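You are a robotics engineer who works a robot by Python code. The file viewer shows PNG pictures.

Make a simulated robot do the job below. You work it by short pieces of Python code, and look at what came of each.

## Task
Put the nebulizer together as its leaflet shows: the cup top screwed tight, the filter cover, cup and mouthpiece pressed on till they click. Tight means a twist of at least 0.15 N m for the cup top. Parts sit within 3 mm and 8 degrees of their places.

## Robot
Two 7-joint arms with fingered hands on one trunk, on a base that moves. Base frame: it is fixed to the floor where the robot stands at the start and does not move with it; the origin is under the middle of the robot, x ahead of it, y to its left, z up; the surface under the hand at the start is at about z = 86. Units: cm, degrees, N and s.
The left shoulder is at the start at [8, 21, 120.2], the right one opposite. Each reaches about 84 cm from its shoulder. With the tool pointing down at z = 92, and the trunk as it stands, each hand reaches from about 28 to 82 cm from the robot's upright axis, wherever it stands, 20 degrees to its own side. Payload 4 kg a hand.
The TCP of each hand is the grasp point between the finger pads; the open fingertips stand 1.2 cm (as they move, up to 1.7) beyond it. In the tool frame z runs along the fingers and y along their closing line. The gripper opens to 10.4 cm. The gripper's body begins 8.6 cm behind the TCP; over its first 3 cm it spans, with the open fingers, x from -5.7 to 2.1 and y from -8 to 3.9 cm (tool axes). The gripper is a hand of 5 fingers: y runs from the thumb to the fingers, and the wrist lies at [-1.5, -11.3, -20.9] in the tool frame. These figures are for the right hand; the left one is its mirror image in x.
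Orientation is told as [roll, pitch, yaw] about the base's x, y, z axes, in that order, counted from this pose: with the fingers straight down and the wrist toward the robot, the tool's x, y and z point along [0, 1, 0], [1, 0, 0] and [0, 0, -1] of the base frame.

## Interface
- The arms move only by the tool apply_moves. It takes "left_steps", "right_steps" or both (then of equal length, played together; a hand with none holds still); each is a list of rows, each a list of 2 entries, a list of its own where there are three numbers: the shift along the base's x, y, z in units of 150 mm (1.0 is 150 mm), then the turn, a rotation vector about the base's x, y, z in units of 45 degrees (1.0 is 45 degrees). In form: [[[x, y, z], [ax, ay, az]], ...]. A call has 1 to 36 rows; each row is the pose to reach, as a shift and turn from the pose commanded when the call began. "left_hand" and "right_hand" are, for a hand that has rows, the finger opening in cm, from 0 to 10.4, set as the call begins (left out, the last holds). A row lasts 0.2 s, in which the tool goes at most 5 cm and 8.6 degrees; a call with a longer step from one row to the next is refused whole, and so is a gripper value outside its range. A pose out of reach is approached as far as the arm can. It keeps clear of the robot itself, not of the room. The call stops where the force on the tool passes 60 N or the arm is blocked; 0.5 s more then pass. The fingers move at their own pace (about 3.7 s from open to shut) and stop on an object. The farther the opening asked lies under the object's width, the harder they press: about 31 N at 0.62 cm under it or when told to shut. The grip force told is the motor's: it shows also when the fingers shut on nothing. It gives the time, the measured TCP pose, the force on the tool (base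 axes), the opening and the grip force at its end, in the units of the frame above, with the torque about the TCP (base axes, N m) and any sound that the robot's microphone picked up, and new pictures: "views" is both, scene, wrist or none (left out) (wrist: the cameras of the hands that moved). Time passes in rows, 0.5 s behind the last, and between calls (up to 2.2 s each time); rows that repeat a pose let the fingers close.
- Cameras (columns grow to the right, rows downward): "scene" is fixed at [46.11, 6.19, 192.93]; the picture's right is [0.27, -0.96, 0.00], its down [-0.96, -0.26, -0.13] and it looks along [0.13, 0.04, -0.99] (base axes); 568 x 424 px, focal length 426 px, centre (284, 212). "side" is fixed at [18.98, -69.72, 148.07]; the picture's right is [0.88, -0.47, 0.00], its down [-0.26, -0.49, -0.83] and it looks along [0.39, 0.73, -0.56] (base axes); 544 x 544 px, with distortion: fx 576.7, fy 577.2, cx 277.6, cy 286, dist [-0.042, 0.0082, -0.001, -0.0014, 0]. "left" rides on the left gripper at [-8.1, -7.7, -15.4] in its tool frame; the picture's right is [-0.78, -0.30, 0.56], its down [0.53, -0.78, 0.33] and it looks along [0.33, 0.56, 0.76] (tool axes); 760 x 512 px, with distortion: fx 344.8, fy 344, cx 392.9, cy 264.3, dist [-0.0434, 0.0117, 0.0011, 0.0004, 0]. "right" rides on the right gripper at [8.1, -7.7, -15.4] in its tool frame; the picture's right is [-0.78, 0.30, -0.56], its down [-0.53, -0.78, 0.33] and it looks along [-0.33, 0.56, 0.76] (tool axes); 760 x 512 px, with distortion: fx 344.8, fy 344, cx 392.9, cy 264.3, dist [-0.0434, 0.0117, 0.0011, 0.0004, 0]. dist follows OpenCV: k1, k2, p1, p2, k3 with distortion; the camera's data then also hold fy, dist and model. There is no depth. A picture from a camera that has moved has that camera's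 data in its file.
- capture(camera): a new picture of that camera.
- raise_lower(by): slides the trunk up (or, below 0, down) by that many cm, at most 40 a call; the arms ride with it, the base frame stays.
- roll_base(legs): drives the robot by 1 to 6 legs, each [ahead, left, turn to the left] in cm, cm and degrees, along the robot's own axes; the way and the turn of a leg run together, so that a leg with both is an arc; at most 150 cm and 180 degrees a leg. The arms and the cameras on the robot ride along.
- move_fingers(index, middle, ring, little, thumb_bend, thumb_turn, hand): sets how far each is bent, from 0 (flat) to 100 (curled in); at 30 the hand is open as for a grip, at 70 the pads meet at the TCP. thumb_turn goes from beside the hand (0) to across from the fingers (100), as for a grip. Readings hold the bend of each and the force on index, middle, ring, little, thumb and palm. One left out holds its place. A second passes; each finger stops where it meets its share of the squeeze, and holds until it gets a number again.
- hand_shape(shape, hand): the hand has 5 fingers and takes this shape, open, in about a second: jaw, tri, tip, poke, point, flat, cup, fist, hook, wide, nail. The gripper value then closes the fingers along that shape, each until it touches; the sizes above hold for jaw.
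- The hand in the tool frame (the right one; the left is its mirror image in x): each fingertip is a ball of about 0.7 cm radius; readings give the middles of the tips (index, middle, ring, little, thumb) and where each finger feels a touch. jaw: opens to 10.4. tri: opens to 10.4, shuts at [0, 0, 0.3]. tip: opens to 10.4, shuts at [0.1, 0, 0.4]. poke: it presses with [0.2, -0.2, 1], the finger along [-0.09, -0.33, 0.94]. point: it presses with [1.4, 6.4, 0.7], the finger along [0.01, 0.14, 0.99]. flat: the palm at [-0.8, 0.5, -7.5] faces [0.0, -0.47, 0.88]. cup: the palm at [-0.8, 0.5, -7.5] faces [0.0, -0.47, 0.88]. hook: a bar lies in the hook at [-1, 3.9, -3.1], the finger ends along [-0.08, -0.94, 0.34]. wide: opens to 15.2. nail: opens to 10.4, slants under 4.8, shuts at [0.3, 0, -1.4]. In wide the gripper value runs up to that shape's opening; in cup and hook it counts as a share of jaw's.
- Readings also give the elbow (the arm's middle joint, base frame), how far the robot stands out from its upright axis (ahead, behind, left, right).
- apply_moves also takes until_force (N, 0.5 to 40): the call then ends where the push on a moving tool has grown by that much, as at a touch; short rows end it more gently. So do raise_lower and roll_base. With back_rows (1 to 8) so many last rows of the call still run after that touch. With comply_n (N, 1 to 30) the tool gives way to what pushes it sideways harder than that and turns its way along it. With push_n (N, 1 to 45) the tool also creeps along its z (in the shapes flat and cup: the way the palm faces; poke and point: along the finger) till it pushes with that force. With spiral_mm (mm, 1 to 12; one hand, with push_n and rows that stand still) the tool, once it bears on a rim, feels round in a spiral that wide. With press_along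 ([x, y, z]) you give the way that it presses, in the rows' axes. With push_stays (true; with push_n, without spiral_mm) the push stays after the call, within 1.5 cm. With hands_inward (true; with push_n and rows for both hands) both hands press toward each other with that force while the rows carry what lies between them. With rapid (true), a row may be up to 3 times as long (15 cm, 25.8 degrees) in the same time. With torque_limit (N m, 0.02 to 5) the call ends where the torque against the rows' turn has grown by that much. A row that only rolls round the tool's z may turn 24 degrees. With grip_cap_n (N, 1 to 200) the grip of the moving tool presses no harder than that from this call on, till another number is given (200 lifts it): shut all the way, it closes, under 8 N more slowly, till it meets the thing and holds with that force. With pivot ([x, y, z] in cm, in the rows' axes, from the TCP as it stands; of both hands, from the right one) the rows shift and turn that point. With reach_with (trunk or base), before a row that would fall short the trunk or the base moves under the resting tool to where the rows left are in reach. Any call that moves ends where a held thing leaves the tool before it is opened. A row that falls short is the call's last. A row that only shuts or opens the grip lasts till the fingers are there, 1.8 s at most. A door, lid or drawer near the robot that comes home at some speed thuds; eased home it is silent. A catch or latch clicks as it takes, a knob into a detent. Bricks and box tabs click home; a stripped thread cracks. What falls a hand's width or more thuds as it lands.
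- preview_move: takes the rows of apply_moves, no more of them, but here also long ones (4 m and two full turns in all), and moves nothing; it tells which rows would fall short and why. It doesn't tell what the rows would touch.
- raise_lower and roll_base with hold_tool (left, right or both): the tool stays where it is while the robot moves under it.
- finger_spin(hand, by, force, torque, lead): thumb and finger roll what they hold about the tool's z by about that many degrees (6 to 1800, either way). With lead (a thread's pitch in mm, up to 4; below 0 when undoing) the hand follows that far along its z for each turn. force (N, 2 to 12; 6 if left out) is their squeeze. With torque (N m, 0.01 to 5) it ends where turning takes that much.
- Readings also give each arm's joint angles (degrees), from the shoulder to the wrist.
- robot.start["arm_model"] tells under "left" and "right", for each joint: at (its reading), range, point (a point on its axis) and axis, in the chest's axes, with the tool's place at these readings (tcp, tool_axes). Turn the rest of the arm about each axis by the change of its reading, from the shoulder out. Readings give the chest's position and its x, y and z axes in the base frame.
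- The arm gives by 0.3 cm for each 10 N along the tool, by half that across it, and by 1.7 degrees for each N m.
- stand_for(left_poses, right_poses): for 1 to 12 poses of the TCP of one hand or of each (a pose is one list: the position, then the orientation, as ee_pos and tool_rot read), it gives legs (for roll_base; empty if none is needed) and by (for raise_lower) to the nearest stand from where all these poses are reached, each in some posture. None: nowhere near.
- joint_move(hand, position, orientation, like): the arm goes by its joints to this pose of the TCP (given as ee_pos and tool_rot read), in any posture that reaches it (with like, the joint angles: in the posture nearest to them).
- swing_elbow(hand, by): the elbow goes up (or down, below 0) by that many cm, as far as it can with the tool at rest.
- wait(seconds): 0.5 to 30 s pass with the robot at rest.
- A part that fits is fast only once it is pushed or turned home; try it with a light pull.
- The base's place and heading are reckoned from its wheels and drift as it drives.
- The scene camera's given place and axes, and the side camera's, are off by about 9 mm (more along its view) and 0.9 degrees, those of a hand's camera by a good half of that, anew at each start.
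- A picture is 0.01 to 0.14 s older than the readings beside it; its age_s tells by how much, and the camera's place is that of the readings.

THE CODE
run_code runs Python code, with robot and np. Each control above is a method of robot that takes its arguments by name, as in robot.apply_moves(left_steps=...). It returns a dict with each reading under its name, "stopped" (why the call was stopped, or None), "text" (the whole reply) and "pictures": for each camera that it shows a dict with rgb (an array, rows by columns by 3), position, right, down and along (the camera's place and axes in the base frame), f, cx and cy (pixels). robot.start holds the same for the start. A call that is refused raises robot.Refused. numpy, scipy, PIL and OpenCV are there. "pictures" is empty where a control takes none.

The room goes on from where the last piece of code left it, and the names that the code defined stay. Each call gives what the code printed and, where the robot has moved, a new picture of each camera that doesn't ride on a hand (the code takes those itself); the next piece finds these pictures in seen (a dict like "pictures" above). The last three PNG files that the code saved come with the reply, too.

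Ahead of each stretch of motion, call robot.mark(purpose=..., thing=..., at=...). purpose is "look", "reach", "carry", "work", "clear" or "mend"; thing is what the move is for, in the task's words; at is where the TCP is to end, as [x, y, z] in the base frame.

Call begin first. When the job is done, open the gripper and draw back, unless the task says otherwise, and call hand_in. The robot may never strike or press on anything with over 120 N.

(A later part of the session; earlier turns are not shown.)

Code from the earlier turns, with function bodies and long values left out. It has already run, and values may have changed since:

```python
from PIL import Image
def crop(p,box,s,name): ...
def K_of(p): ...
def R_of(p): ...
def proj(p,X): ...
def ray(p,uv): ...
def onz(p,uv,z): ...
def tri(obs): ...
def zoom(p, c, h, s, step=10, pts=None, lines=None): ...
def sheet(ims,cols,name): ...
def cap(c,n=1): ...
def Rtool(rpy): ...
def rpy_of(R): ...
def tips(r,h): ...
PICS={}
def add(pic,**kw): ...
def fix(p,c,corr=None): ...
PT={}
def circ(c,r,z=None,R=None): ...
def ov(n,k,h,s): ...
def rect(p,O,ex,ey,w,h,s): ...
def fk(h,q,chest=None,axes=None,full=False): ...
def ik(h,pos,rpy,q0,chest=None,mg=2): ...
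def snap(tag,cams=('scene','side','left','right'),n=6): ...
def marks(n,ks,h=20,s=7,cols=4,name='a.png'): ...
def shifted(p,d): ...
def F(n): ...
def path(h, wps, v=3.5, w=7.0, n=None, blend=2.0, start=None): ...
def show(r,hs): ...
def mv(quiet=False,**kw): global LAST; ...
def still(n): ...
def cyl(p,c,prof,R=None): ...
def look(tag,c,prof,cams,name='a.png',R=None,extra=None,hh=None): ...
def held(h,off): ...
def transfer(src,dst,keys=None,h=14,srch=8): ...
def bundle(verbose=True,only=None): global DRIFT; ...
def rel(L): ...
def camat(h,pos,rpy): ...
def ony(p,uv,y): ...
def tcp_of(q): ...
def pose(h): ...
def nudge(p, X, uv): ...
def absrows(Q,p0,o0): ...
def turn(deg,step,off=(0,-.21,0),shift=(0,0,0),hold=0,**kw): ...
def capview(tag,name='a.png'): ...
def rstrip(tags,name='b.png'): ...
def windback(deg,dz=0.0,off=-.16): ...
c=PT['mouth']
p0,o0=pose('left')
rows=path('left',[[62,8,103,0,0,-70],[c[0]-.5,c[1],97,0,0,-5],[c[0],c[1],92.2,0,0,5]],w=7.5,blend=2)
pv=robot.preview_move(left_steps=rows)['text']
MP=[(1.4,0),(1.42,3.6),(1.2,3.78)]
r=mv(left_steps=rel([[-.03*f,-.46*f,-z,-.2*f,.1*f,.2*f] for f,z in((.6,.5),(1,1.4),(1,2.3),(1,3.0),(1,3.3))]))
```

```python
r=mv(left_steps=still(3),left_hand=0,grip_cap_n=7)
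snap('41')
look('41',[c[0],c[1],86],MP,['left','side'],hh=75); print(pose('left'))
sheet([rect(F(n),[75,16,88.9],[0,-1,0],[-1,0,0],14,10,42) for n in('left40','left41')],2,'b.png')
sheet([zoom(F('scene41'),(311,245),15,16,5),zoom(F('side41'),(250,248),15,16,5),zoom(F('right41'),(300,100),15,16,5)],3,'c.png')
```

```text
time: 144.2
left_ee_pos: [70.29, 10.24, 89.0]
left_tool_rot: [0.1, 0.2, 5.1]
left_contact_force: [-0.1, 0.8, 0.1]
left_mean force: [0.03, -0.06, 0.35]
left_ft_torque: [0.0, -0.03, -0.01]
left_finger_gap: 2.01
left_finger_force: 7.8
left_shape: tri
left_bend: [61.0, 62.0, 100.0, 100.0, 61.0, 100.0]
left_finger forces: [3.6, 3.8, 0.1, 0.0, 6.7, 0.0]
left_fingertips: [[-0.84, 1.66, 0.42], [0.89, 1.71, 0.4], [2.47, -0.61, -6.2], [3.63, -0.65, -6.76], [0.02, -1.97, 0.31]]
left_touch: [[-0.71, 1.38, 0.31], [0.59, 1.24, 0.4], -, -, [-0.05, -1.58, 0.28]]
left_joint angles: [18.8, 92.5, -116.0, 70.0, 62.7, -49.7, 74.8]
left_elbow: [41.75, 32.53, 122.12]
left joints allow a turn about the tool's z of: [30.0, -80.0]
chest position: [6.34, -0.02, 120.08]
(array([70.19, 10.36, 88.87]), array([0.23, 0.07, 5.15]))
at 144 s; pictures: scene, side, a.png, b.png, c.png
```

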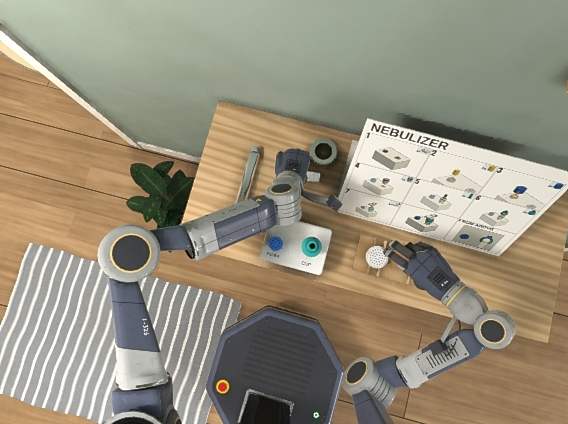

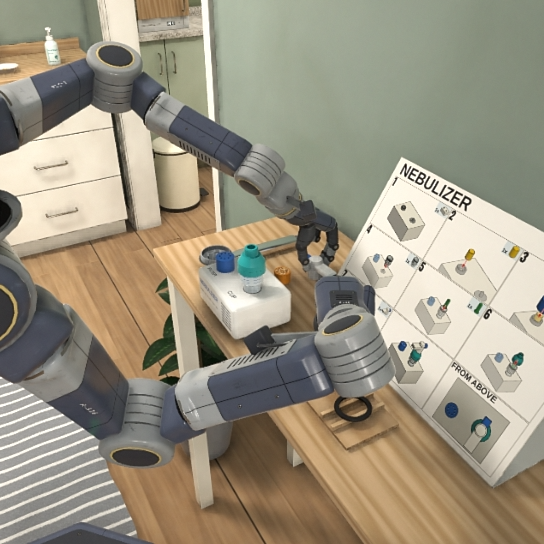

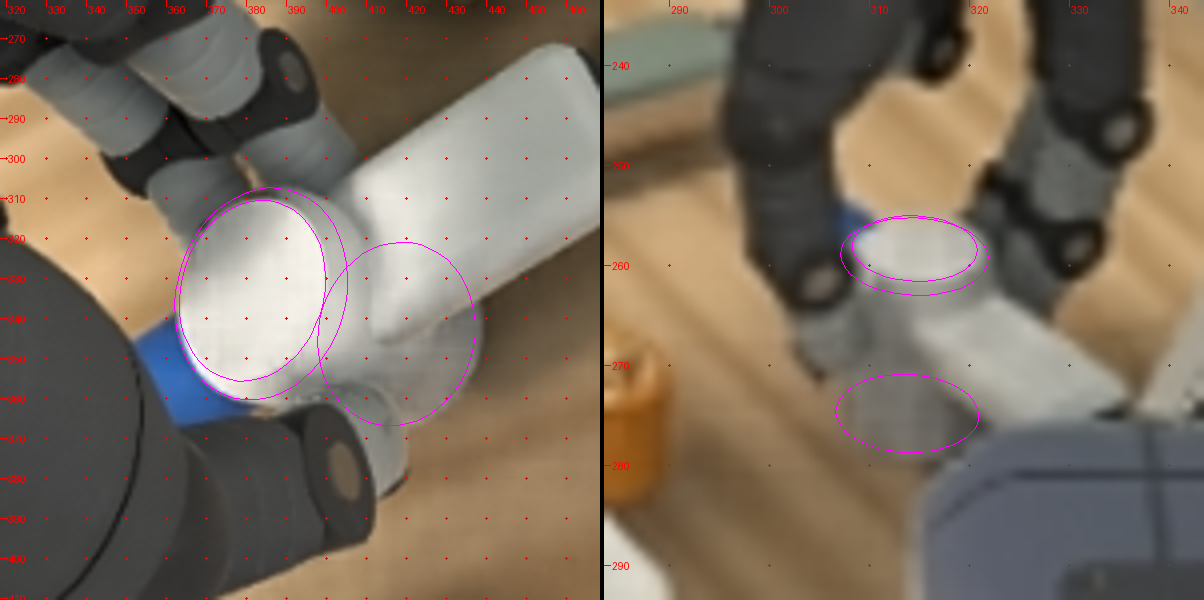

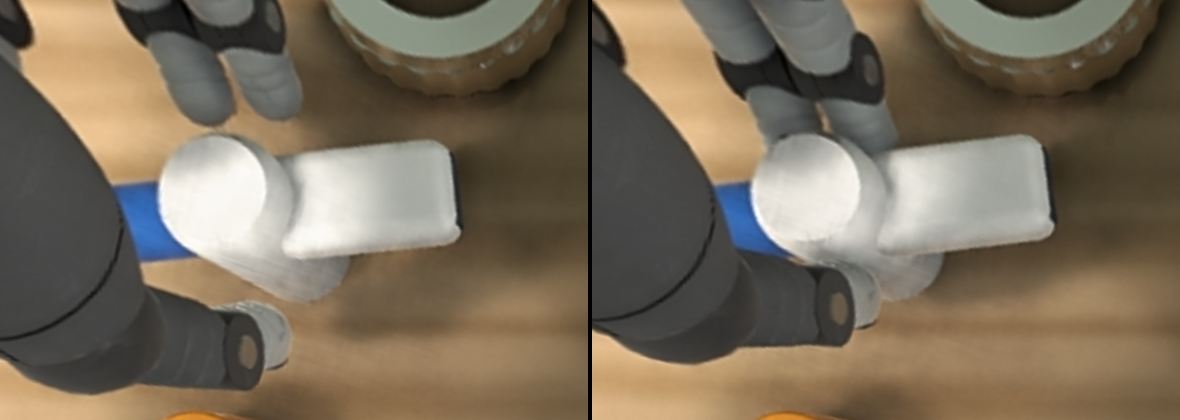

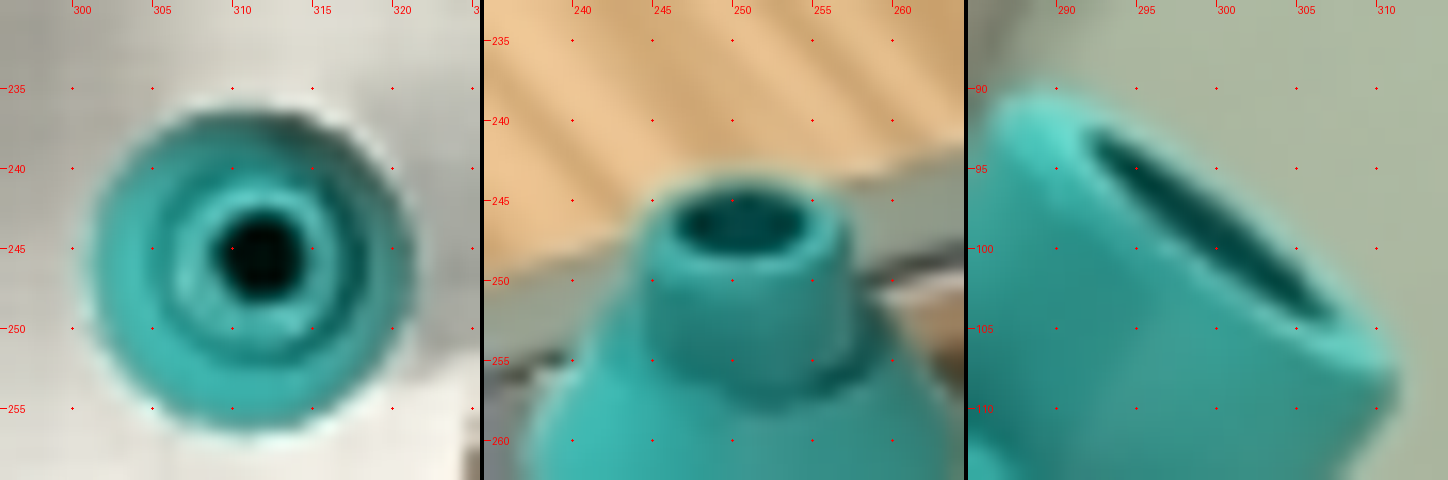

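```python
def FR(tag):
    q=dict(F('right7')); q['rgb']=PICS['right'+tag][1]['rgb']; return q
NK,e=tri([(F('scene41'),(311.8,245.5)),(F('side41'),(250.6,246.5)),(FR('41'),(299.7,98.7))]); print(NK,e)
t=np.array([NK[0],NK[1]-.05,NK[2]+3.45])
robot.mark(purpose='carry',thing='mouthpiece',at=[t[0],t[1],NK[2]+1.55])
p0,o0=pose('left')
rows=path('left',[[p0[0]-.5,p0[1],97,0,0,0],[62,7,108,0,0,-55],[t[0],t[1],108,0,0,-89.5],[t[0],t[1],t[2],0,0,-89.5]],w=7.5,blend=1.6)
pv=robot.preview_move(left_steps=rows)['text']; print(len(rows),pv)
assert 'every row is in reach' in pv
r=mv(left_steps=rows,grip_cap_n=20)
snap('42')
b=held('left',[0,-.05,2.87]); print(b,pose('left'))
look('42',b,MP,['left','side','right','scene'],extra=[(NK,[(1.08,-.15),(1.45,-1.3),(2.35,-4.27)])],hh=75)
```

```text
[ 53.01   2.76 101.07] [array([ 0.2, -0.2]), array([-0.2, -0.1]), array([-0.4,  0.1])]
18 every row is in reach
left fingertips at the last pose, as now bent (base frame): [[52.0, 0.9, 104.1], [53.8, 0.9, 104.1], [55.4, 3.3, 110.7], [56.5, 3.3, 111.3], [52.9, 4.6, 104.2]]
time: 148.3
left_ee_pos: [53.0, 2.5, 104.5]
left_tool_rot: [-0.1, 0.0, -89.4]
left_contact_force: [0.3, 0.4, 0.9]
left_ft_torque: [-0.03, 0.0, 0.0]
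left_finger_gap: 2.0
left_finger_force: 19.5
left_shape: tri
left_bend: [63.0, 63.0, 100.0, 100.0, 61.0, 100.0]
left_finger forces: [8.9, 10.5, 0.0, 0.0, 18.1, 0.0]
left_fingertips: [[-0.84, 1.66, 0.42], [0.76, 1.59, 0.42], [2.54, -0.43, -6.42], [3.63, -0.47, -6.99], [-0.02, -1.87, 0.33]]
left_touch: [[-0.73, 1.27, 0.38], [0.57, 1.28, 0.34], -, -, [-0.09, -1.47, 0.29]]
left_joint angles: [33.0, 93.9, -82.6, 86.2, 115.7, -67.8, -38.8]
left_elbow: [38.09, 38.94, 122.04]
left joints allow a turn about the tool's z of: [110.0, -30.0]
chest position: [6.19, -0.06, 119.96]
[ 53.11   2.5  101.54] (array([ 53.12,   2.44, 104.41]), array([ -0.06,   0.12, -89.39]))
at 148 s; pictures: scene, side, a.png
```

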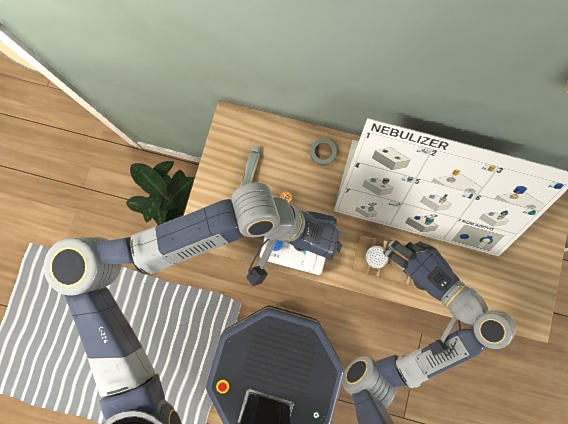

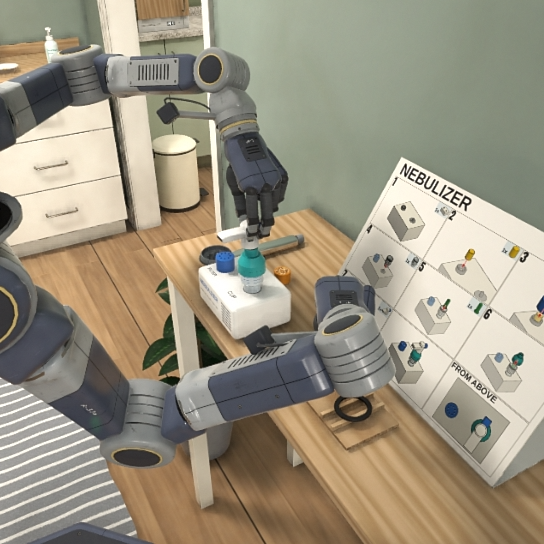

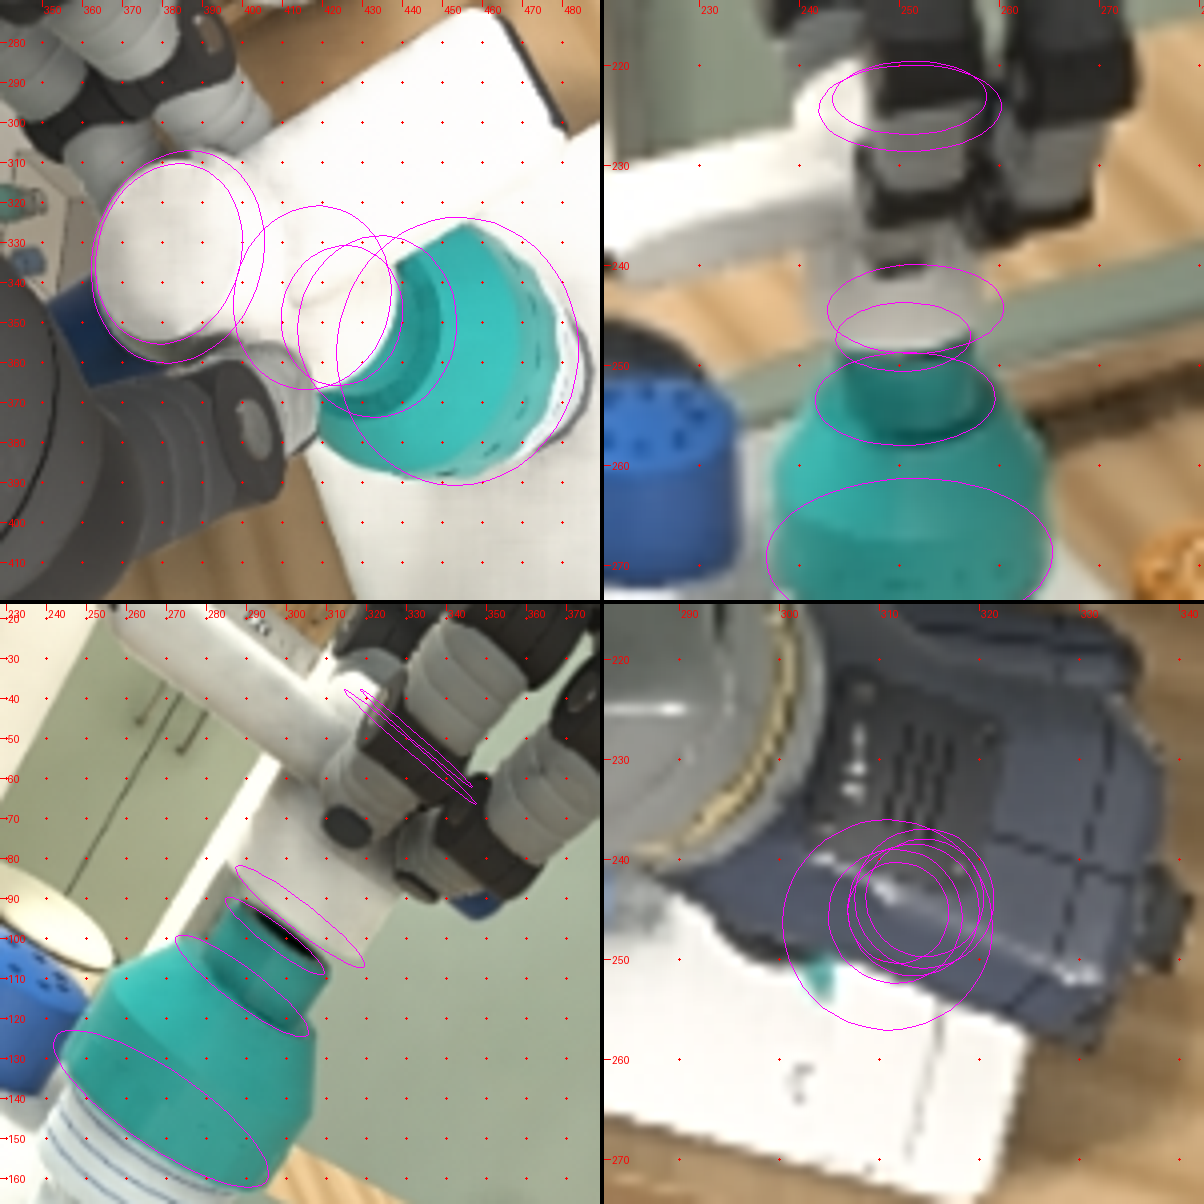

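```python
pl=F('left42'); SH=NK+[0,0,-1.3]; pl=nudge(pl,SH,proj(pl,SH)[0]+[-3.8,-2.3]); ps=F('side42'); pr=FR('42')
b0=proj(F('left42'),b)[0]; t0=proj(F('left42'),b+[0,0,3.78])[0]
bot,e=tri([(pl,b0+[1.3,.5]),(ps,(249.6,243.6)),(pr,(303.2,93.3))]); print(bot,e)
top=onz(pl,t0+[.6,0],bot[2]+3.78); print(top,NK)
ims=[]
for p,h in((pl,60),(ps,25),(pr,50)):
    L=cyl(p,bot,[(1.4,0)])+cyl(p,top,[(1.2,0)])+cyl(p,NK,[(1.45,-1.3)]); c_=np.mean(np.vstack(L),0)
    ims.append(zoom(p,c_,h,300//h,10,lines=L))
ims.append(zoom(pr,c_,50,6,10))
sheet(ims,2,'a.png')
rect(pl,[59,9,bot[2]+2.9],[0,-1,0],[-1,0,0],12,14,42).save('b.png')
```

```text
[ 52.93   2.8  101.55] [array([-1.4,  0.2]), array([0.2, 0.1]), array([-1.4, -0.7])]
[ 52.86   2.8  105.33] [ 53.01   2.76 101.07]
at 148 s; pictures: a.png, b.png
```

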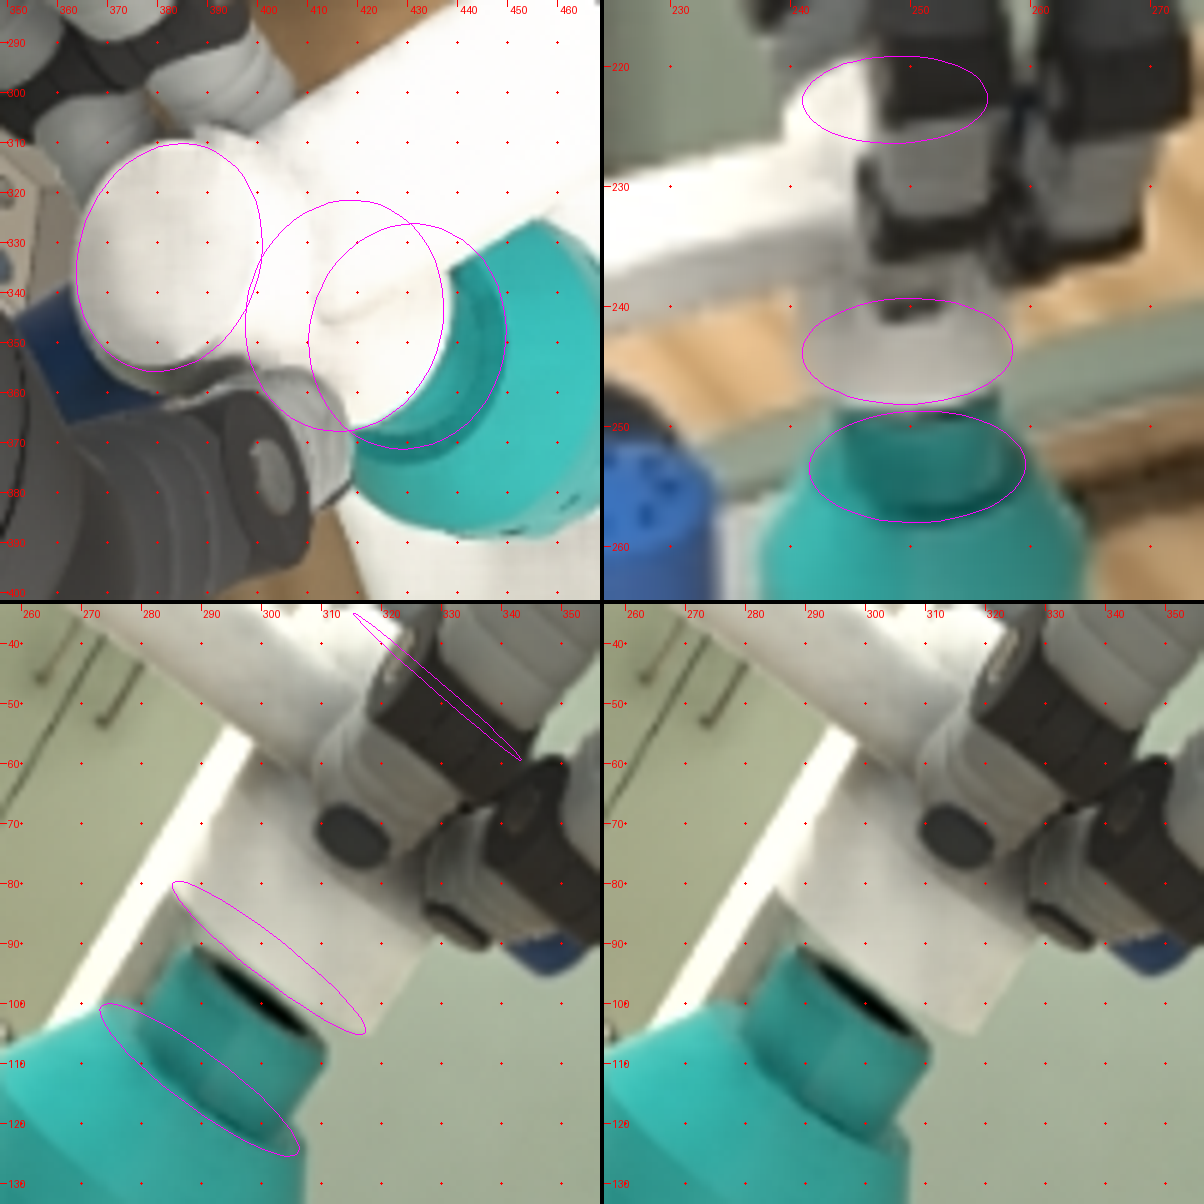

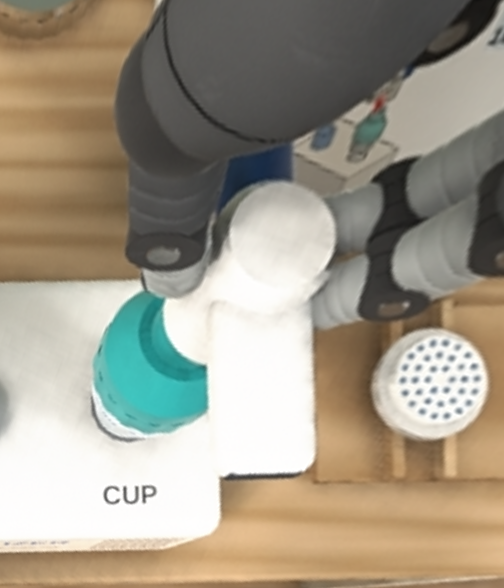

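```python
robot.mark(purpose='work',thing='mouthpiece',at=[53.1,2.5,102.65])
r=mv(left_steps=rel([[.12,-.05,-z] for z in(.1,.3,.5,.75,1.0,1.25,1.5,1.7,1.85,2.0,2.1,2.1)]),until_force=10)
snap('43',('left','side','right'))
sheet([zoom(PICS['right43'][1],(300,90),50,6,10),zoom(PICS['left43'][1],(415,335),75,4,10)],2,'a.png')
```

```text
time: 150.9
left_ee_pos: [53.15, 2.67, 102.61]
left_tool_rot: [0.1, 0.2, -89.3]
left_contact_force: [1.4, 3.5, 8.0]
left_ft_torque: [0.06, -0.01, -0.01]
left_finger_gap: 1.94
left_finger_force: 20.0
left_shape: tri
left_bend: [62.0, 63.0, 100.0, 100.0, 61.0, 100.0]
left_finger forces: [8.8, 10.6, 0.1, 0.0, 22.1, 0.0]
left_fingertips: [[-0.84, 1.66, 0.42], [0.76, 1.59, 0.42], [2.54, -0.43, -6.42], [3.63, -0.47, -6.99], [-0.07, -2.0, 0.27]]
left_touch: [[-0.76, 1.26, 0.44], [0.57, 1.14, 0.36], -, -, [-0.06, -1.36, 0.28]]
left_joint angles: [33.0, 91.6, -84.0, 86.3, 113.6, -66.5, -39.4]
left_elbow: [38.03, 39.01, 120.55]
left joints allow a turn about the tool's z of: [130.0, -30.0]
chest position: [6.29, 0.14, 119.94]
heard: snap
at 151 s; pictures: scene, side, a.png
```

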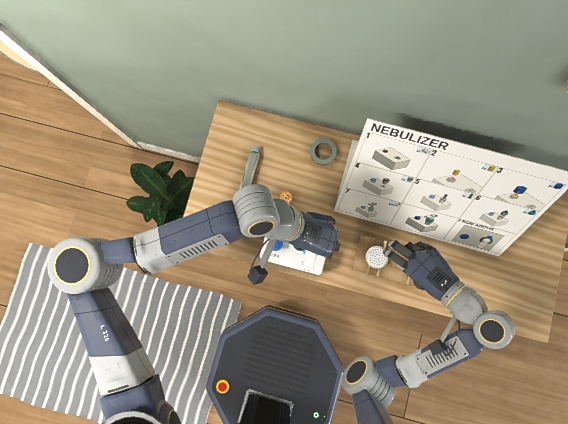

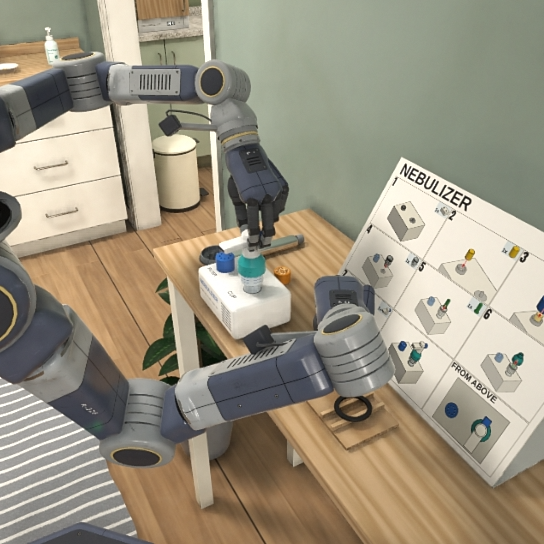

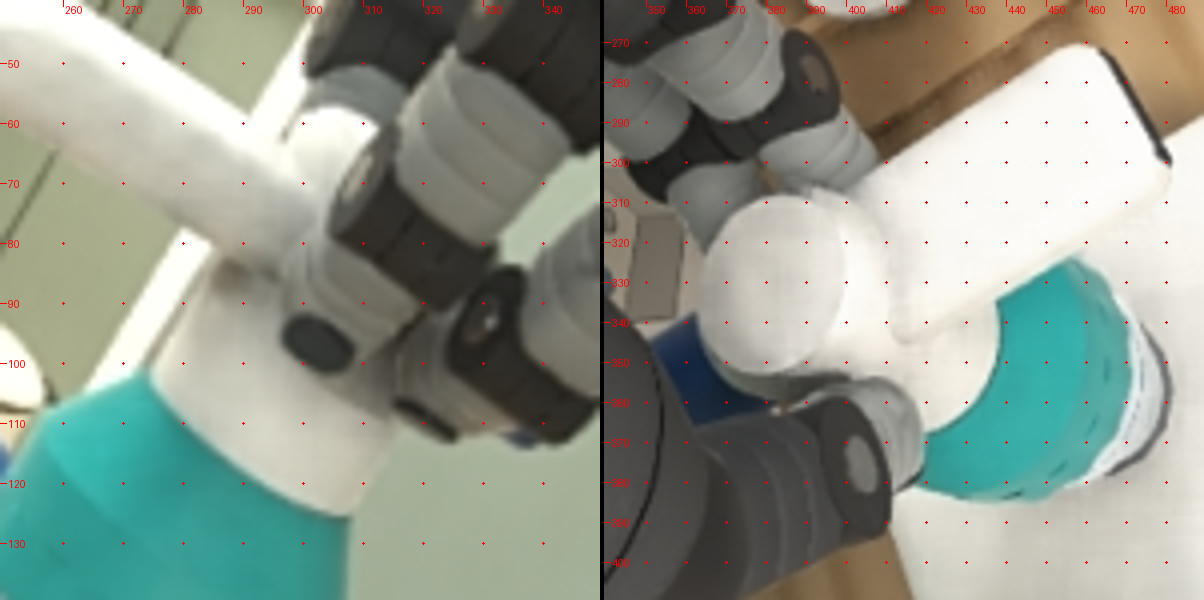

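```python
r=mv(left_steps=rel([[.02,.08,z] for z in(.18,.32,.41,.41,.41)]))
snap('44',('left','right'))
sheet([zoom(PICS['right44'][1],(285,125),75,4,10),rect(F('left44'),[59,9,102.7],[0,-1,0],[-1,0,0],12,14,42)],2,'a.png')
```

```text
time: 152.0
left_ee_pos: [53.15, 2.69, 102.66]
left_tool_rot: [-0.1, 0.2, -89.4]
left_contact_force: [2.5, 2.3, 0.0]
left_mean force: [0.98, 1.72, 0.16]
left_ft_torque: [0.07, -0.05, 0.0]
left_finger_gap: 1.96
left_finger_force: 19.8
left_shape: tri
left_bend: [62.0, 63.0, 100.0, 100.0, 61.0, 100.0]
left_finger forces: [8.8, 10.4, 0.0, 0.0, 20.0, 0.0]
left_fingertips: [[-0.84, 1.66, 0.42], [0.76, 1.59, 0.42], [2.54, -0.43, -6.42], [3.63, -0.47, -6.99], [-0.07, -2.0, 0.27]]
left_touch: [[-0.85, 1.34, 0.55], [0.61, 1.19, 0.41], -, -, [-0.07, -1.4, 0.3]]
left_joint angles: [33.1, 91.7, -83.8, 86.4, 113.6, -66.8, -39.4]
left_elbow: [38.17, 39.18, 120.63]
left joints allow a turn about the tool's z of: [130.0, -30.0]
chest position: [6.3, -0.07, 119.85]
at 152 s; pictures: scene, side, a.png
```

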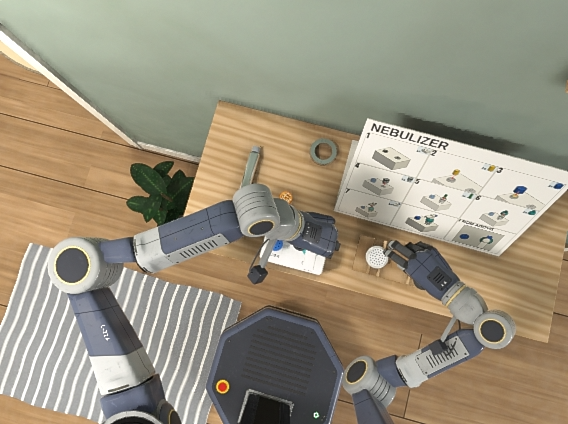

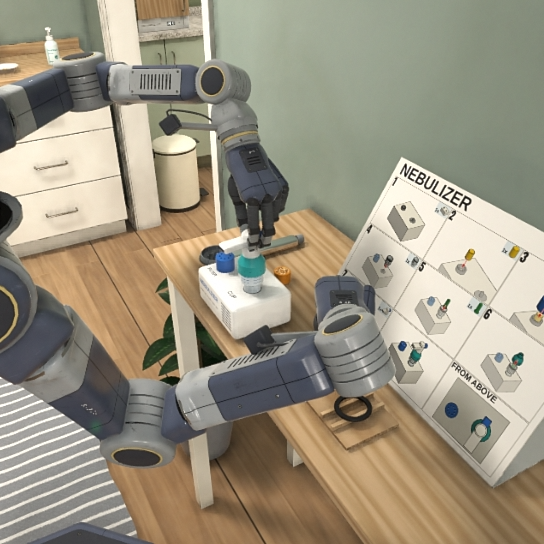

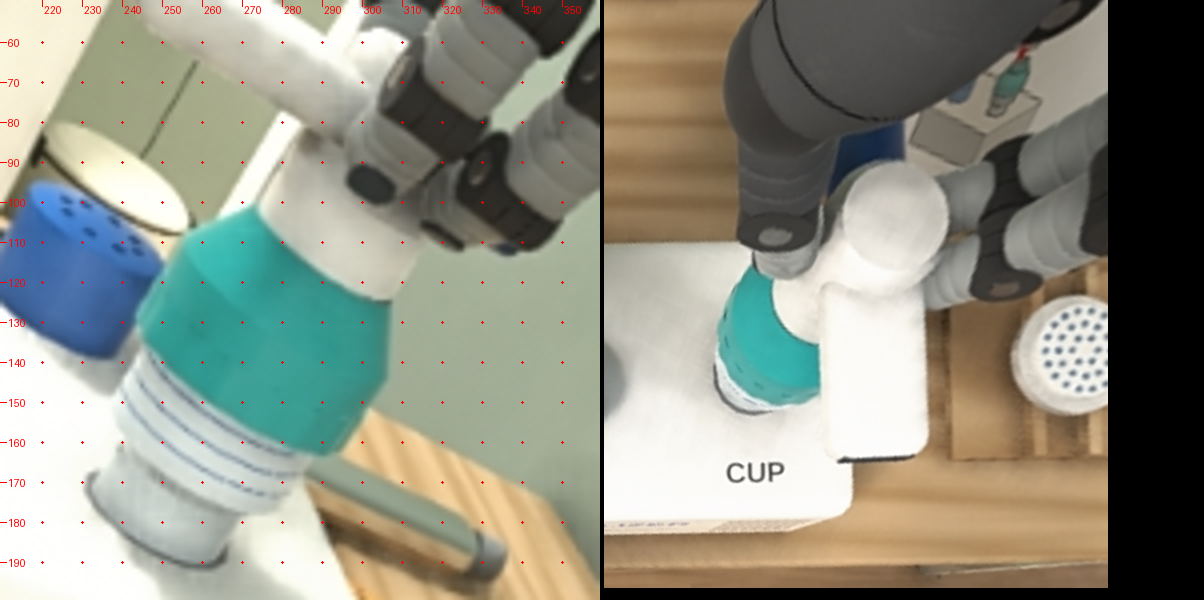

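```python
r=mv(left_steps=rel([[.01,.03,z] for z in(.07,.12,.12,.12)]))
```

```text
time: 152.9
left_ee_pos: [53.23, 2.78, 102.8]
left_tool_rot: [-0.1, 0.1, -89.3]
left_contact_force: [1.2, 0.0, -4.0]
left_mean force: [1.58, 0.89, -2.93]
left_ft_torque: [0.01, -0.03, -0.01]
left_finger_gap: 1.95
left_finger_force: 19.8
left_shape: tri
left_bend: [62.0, 63.0, 100.0, 100.0, 61.0, 100.0]
left_finger forces: [8.8, 10.8, 0.0, 0.1, 19.6, 0.1]
left_fingertips: [[-0.84, 1.66, 0.42], [0.76, 1.59, 0.42], [2.54, -0.43, -6.42], [3.63, -0.47, -6.99], [-0.07, -2.0, 0.27]]
left_touch: [[-0.83, 1.29, 0.36], [0.62, 1.27, 0.4], -, -, [-0.11, -1.42, 0.33]]
left_joint angles: [33.2, 91.6, -83.7, 86.5, 113.6, -66.7, -39.3]
left_elbow: [38.17, 39.18, 120.63]
left joints allow a turn about the tool's z of: [120.0, -30.0]
chest position: [6.35, -0.07, 119.85]
at 153 s; pictures: scene, side
```

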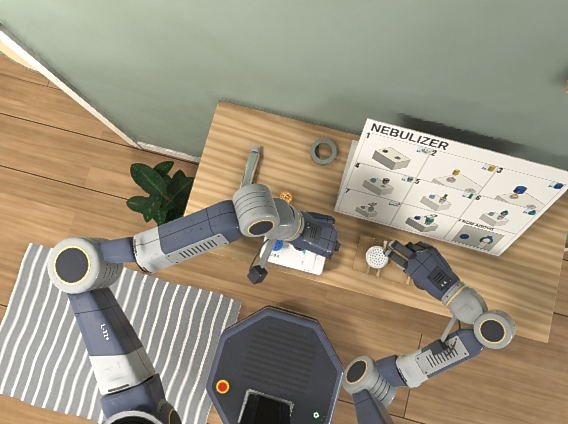

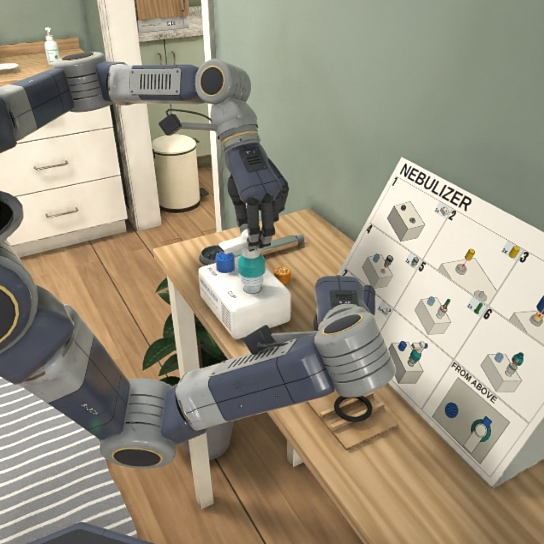

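```python
p0,o0=pose('left')
robot.mark(purpose='clear',thing='mouthpiece',at=[48,24,110])
rows=rel([[0,0,-.1]]*5)+path('left',[[p0[0],p0[1],109.5,0,0,-89.4],[48,24,110,0,0,-55]],v=3,blend=1.3)
pv=robot.preview_move(left_steps=rows)['text']; print(len(rows),pv)
assert 'every row is in reach' in pv
r=mv(left_steps=rows,left_hand=9)
snap('45')
sheet([zoom(PICS['right45'][1],(265,125),100,3,0),zoom(F('side45'),(250,280),60,5,0),rect(F('scene45'),[62,18,102.7],[0,-1,0],[-1,0,0],22,20,27),rect(F('left45'),[62,14,102.7],[0,-1,0],[-1,0,0],22,20,27)],2,'a.png')
Image.fromarray(PICS['left45'][1]['rgb']).save('b.png')
sheet([zoom(F(n),(330,200),(160,110),3,0) for n in('scene2','scene45')],1,'c.png')
```

```text
17 every row is in reach
left fingertips at the last pose, as now bent (base frame): [[47.9, 22.1, 109.8], [49.3, 23.2, 109.8], [49.5, 25.8, 116.7], [50.4, 26.6, 117.2], [46.5, 25.6, 109.9]]
time: 158.6
left_ee_pos: [47.7, 24.06, 110.19]
left_tool_rot: [-0.1, 0.1, -55.1]
left_contact_force: [-0.3, -0.1, -0.3]
left_ft_torque: [-0.03, 0.0, -0.01]
left_finger_gap: 9.0
left_finger_force: 0.0
left_shape: tri
left_bend: [36.0, 36.0, 95.0, 96.0, 35.0, 98.0]
left_finger forces: [0.0, 0.1, 0.0, 0.0, 0.0, 0.1]
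left_fingertips: [[-0.79, 5.21, 0.43], [1.0, 5.23, 0.41], [2.49, -0.68, -5.49], [3.67, -0.75, -6.23], [0.04, -5.25, 0.29]]
left_joint angles: [78.0, 97.7, -71.2, 105.6, 118.2, -71.9, -24.8]
left_elbow: [18.2, 50.74, 123.51]
left joints allow a turn about the tool's z of: [80.0, -10.0]
chest position: [6.27, 0.09, 120.11]
at 159 s; pictures: scene, side, a.png, b.png, c.png
```

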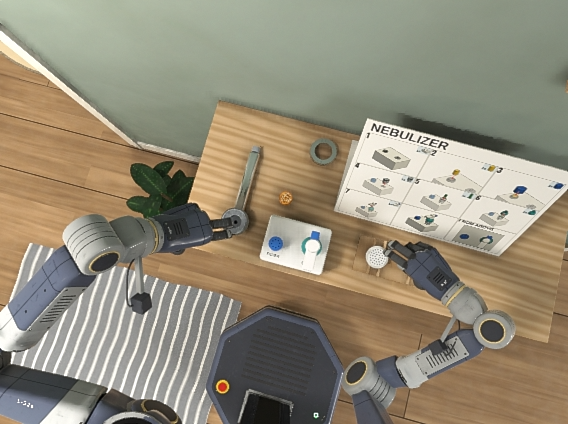

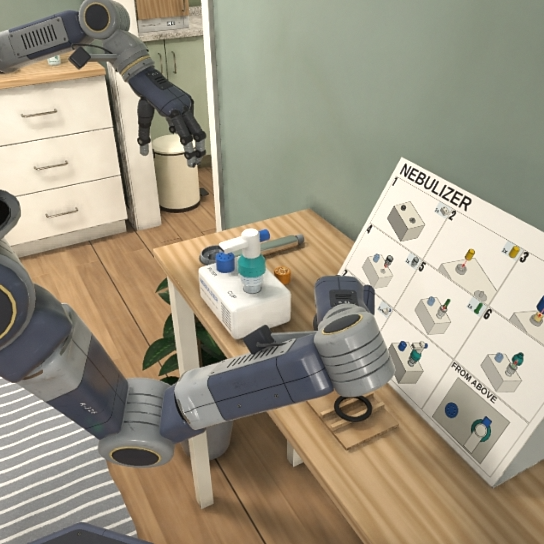

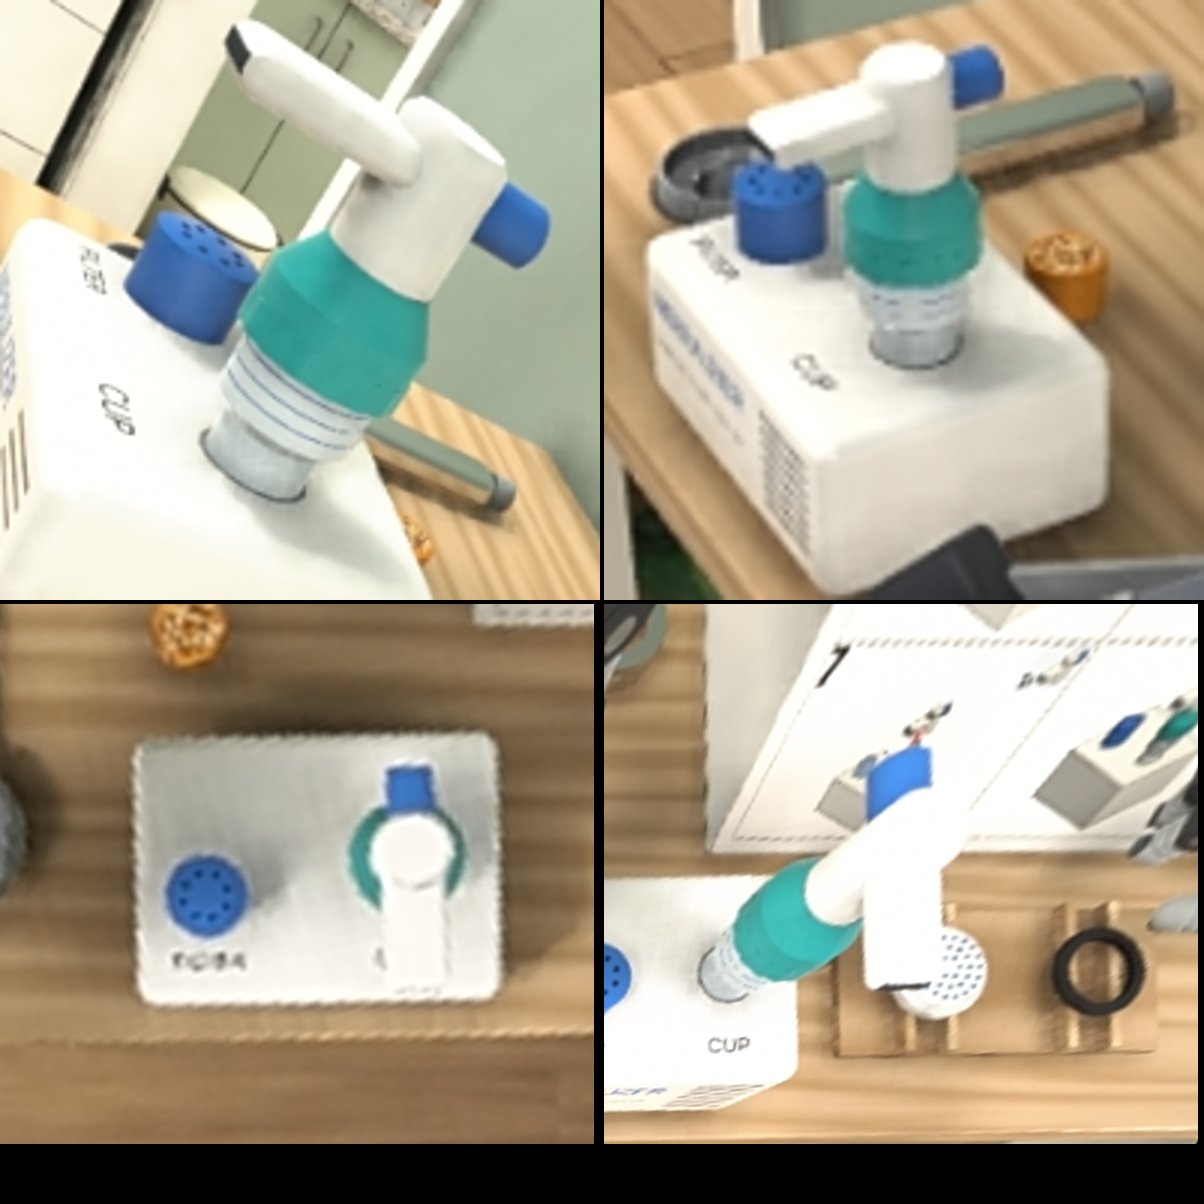

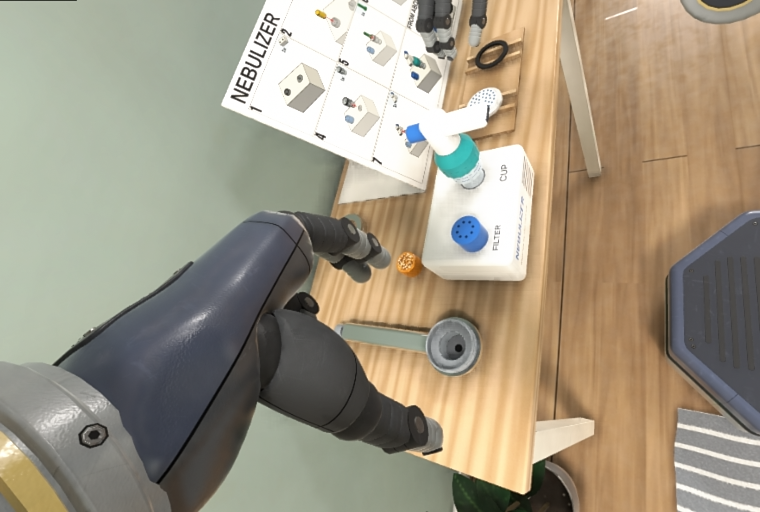

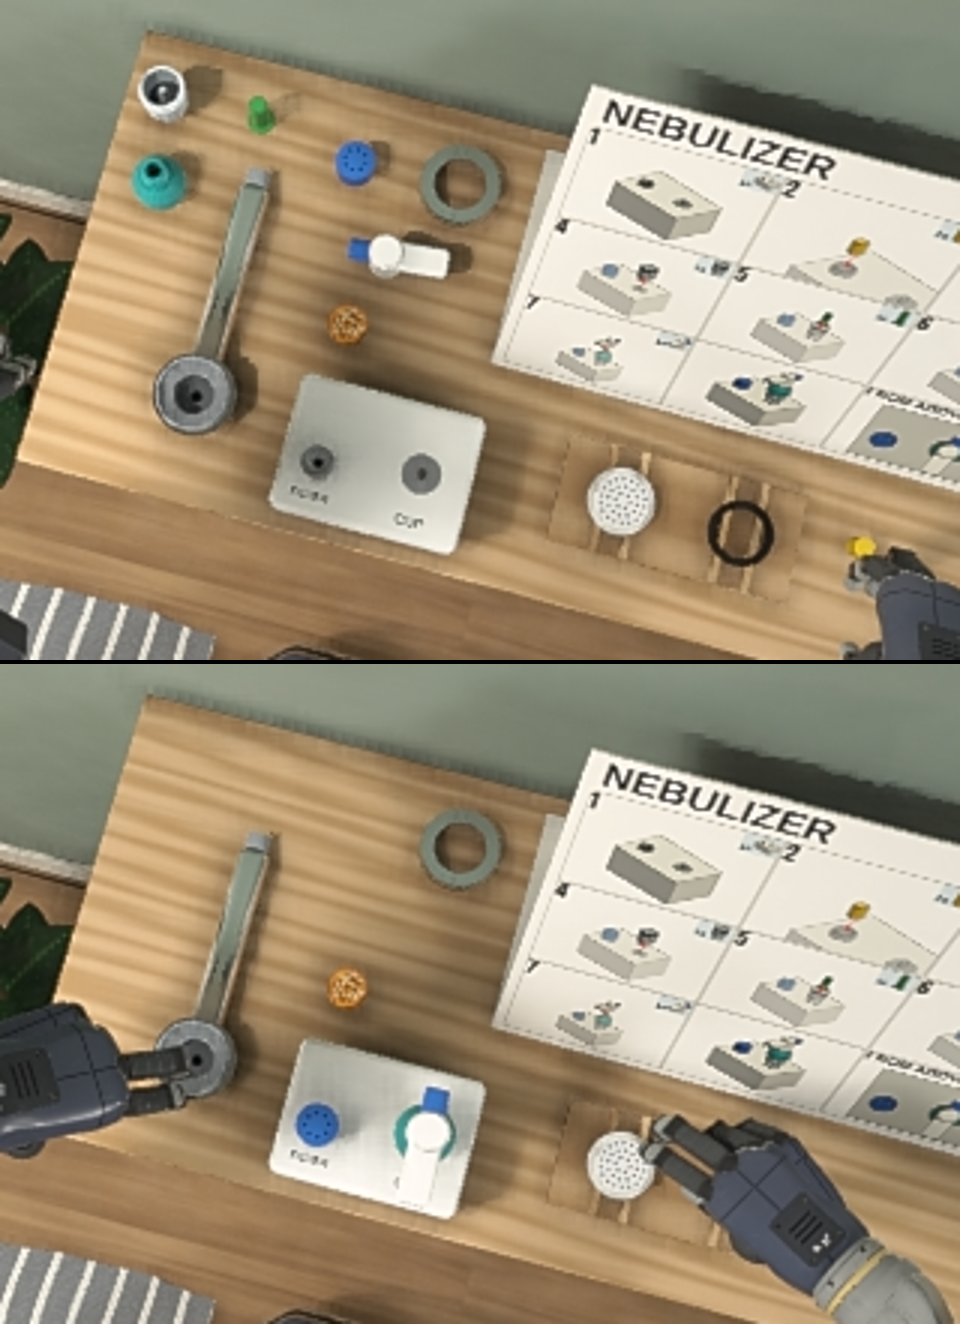

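Request:
hand_in()

```text
Handed in.
```

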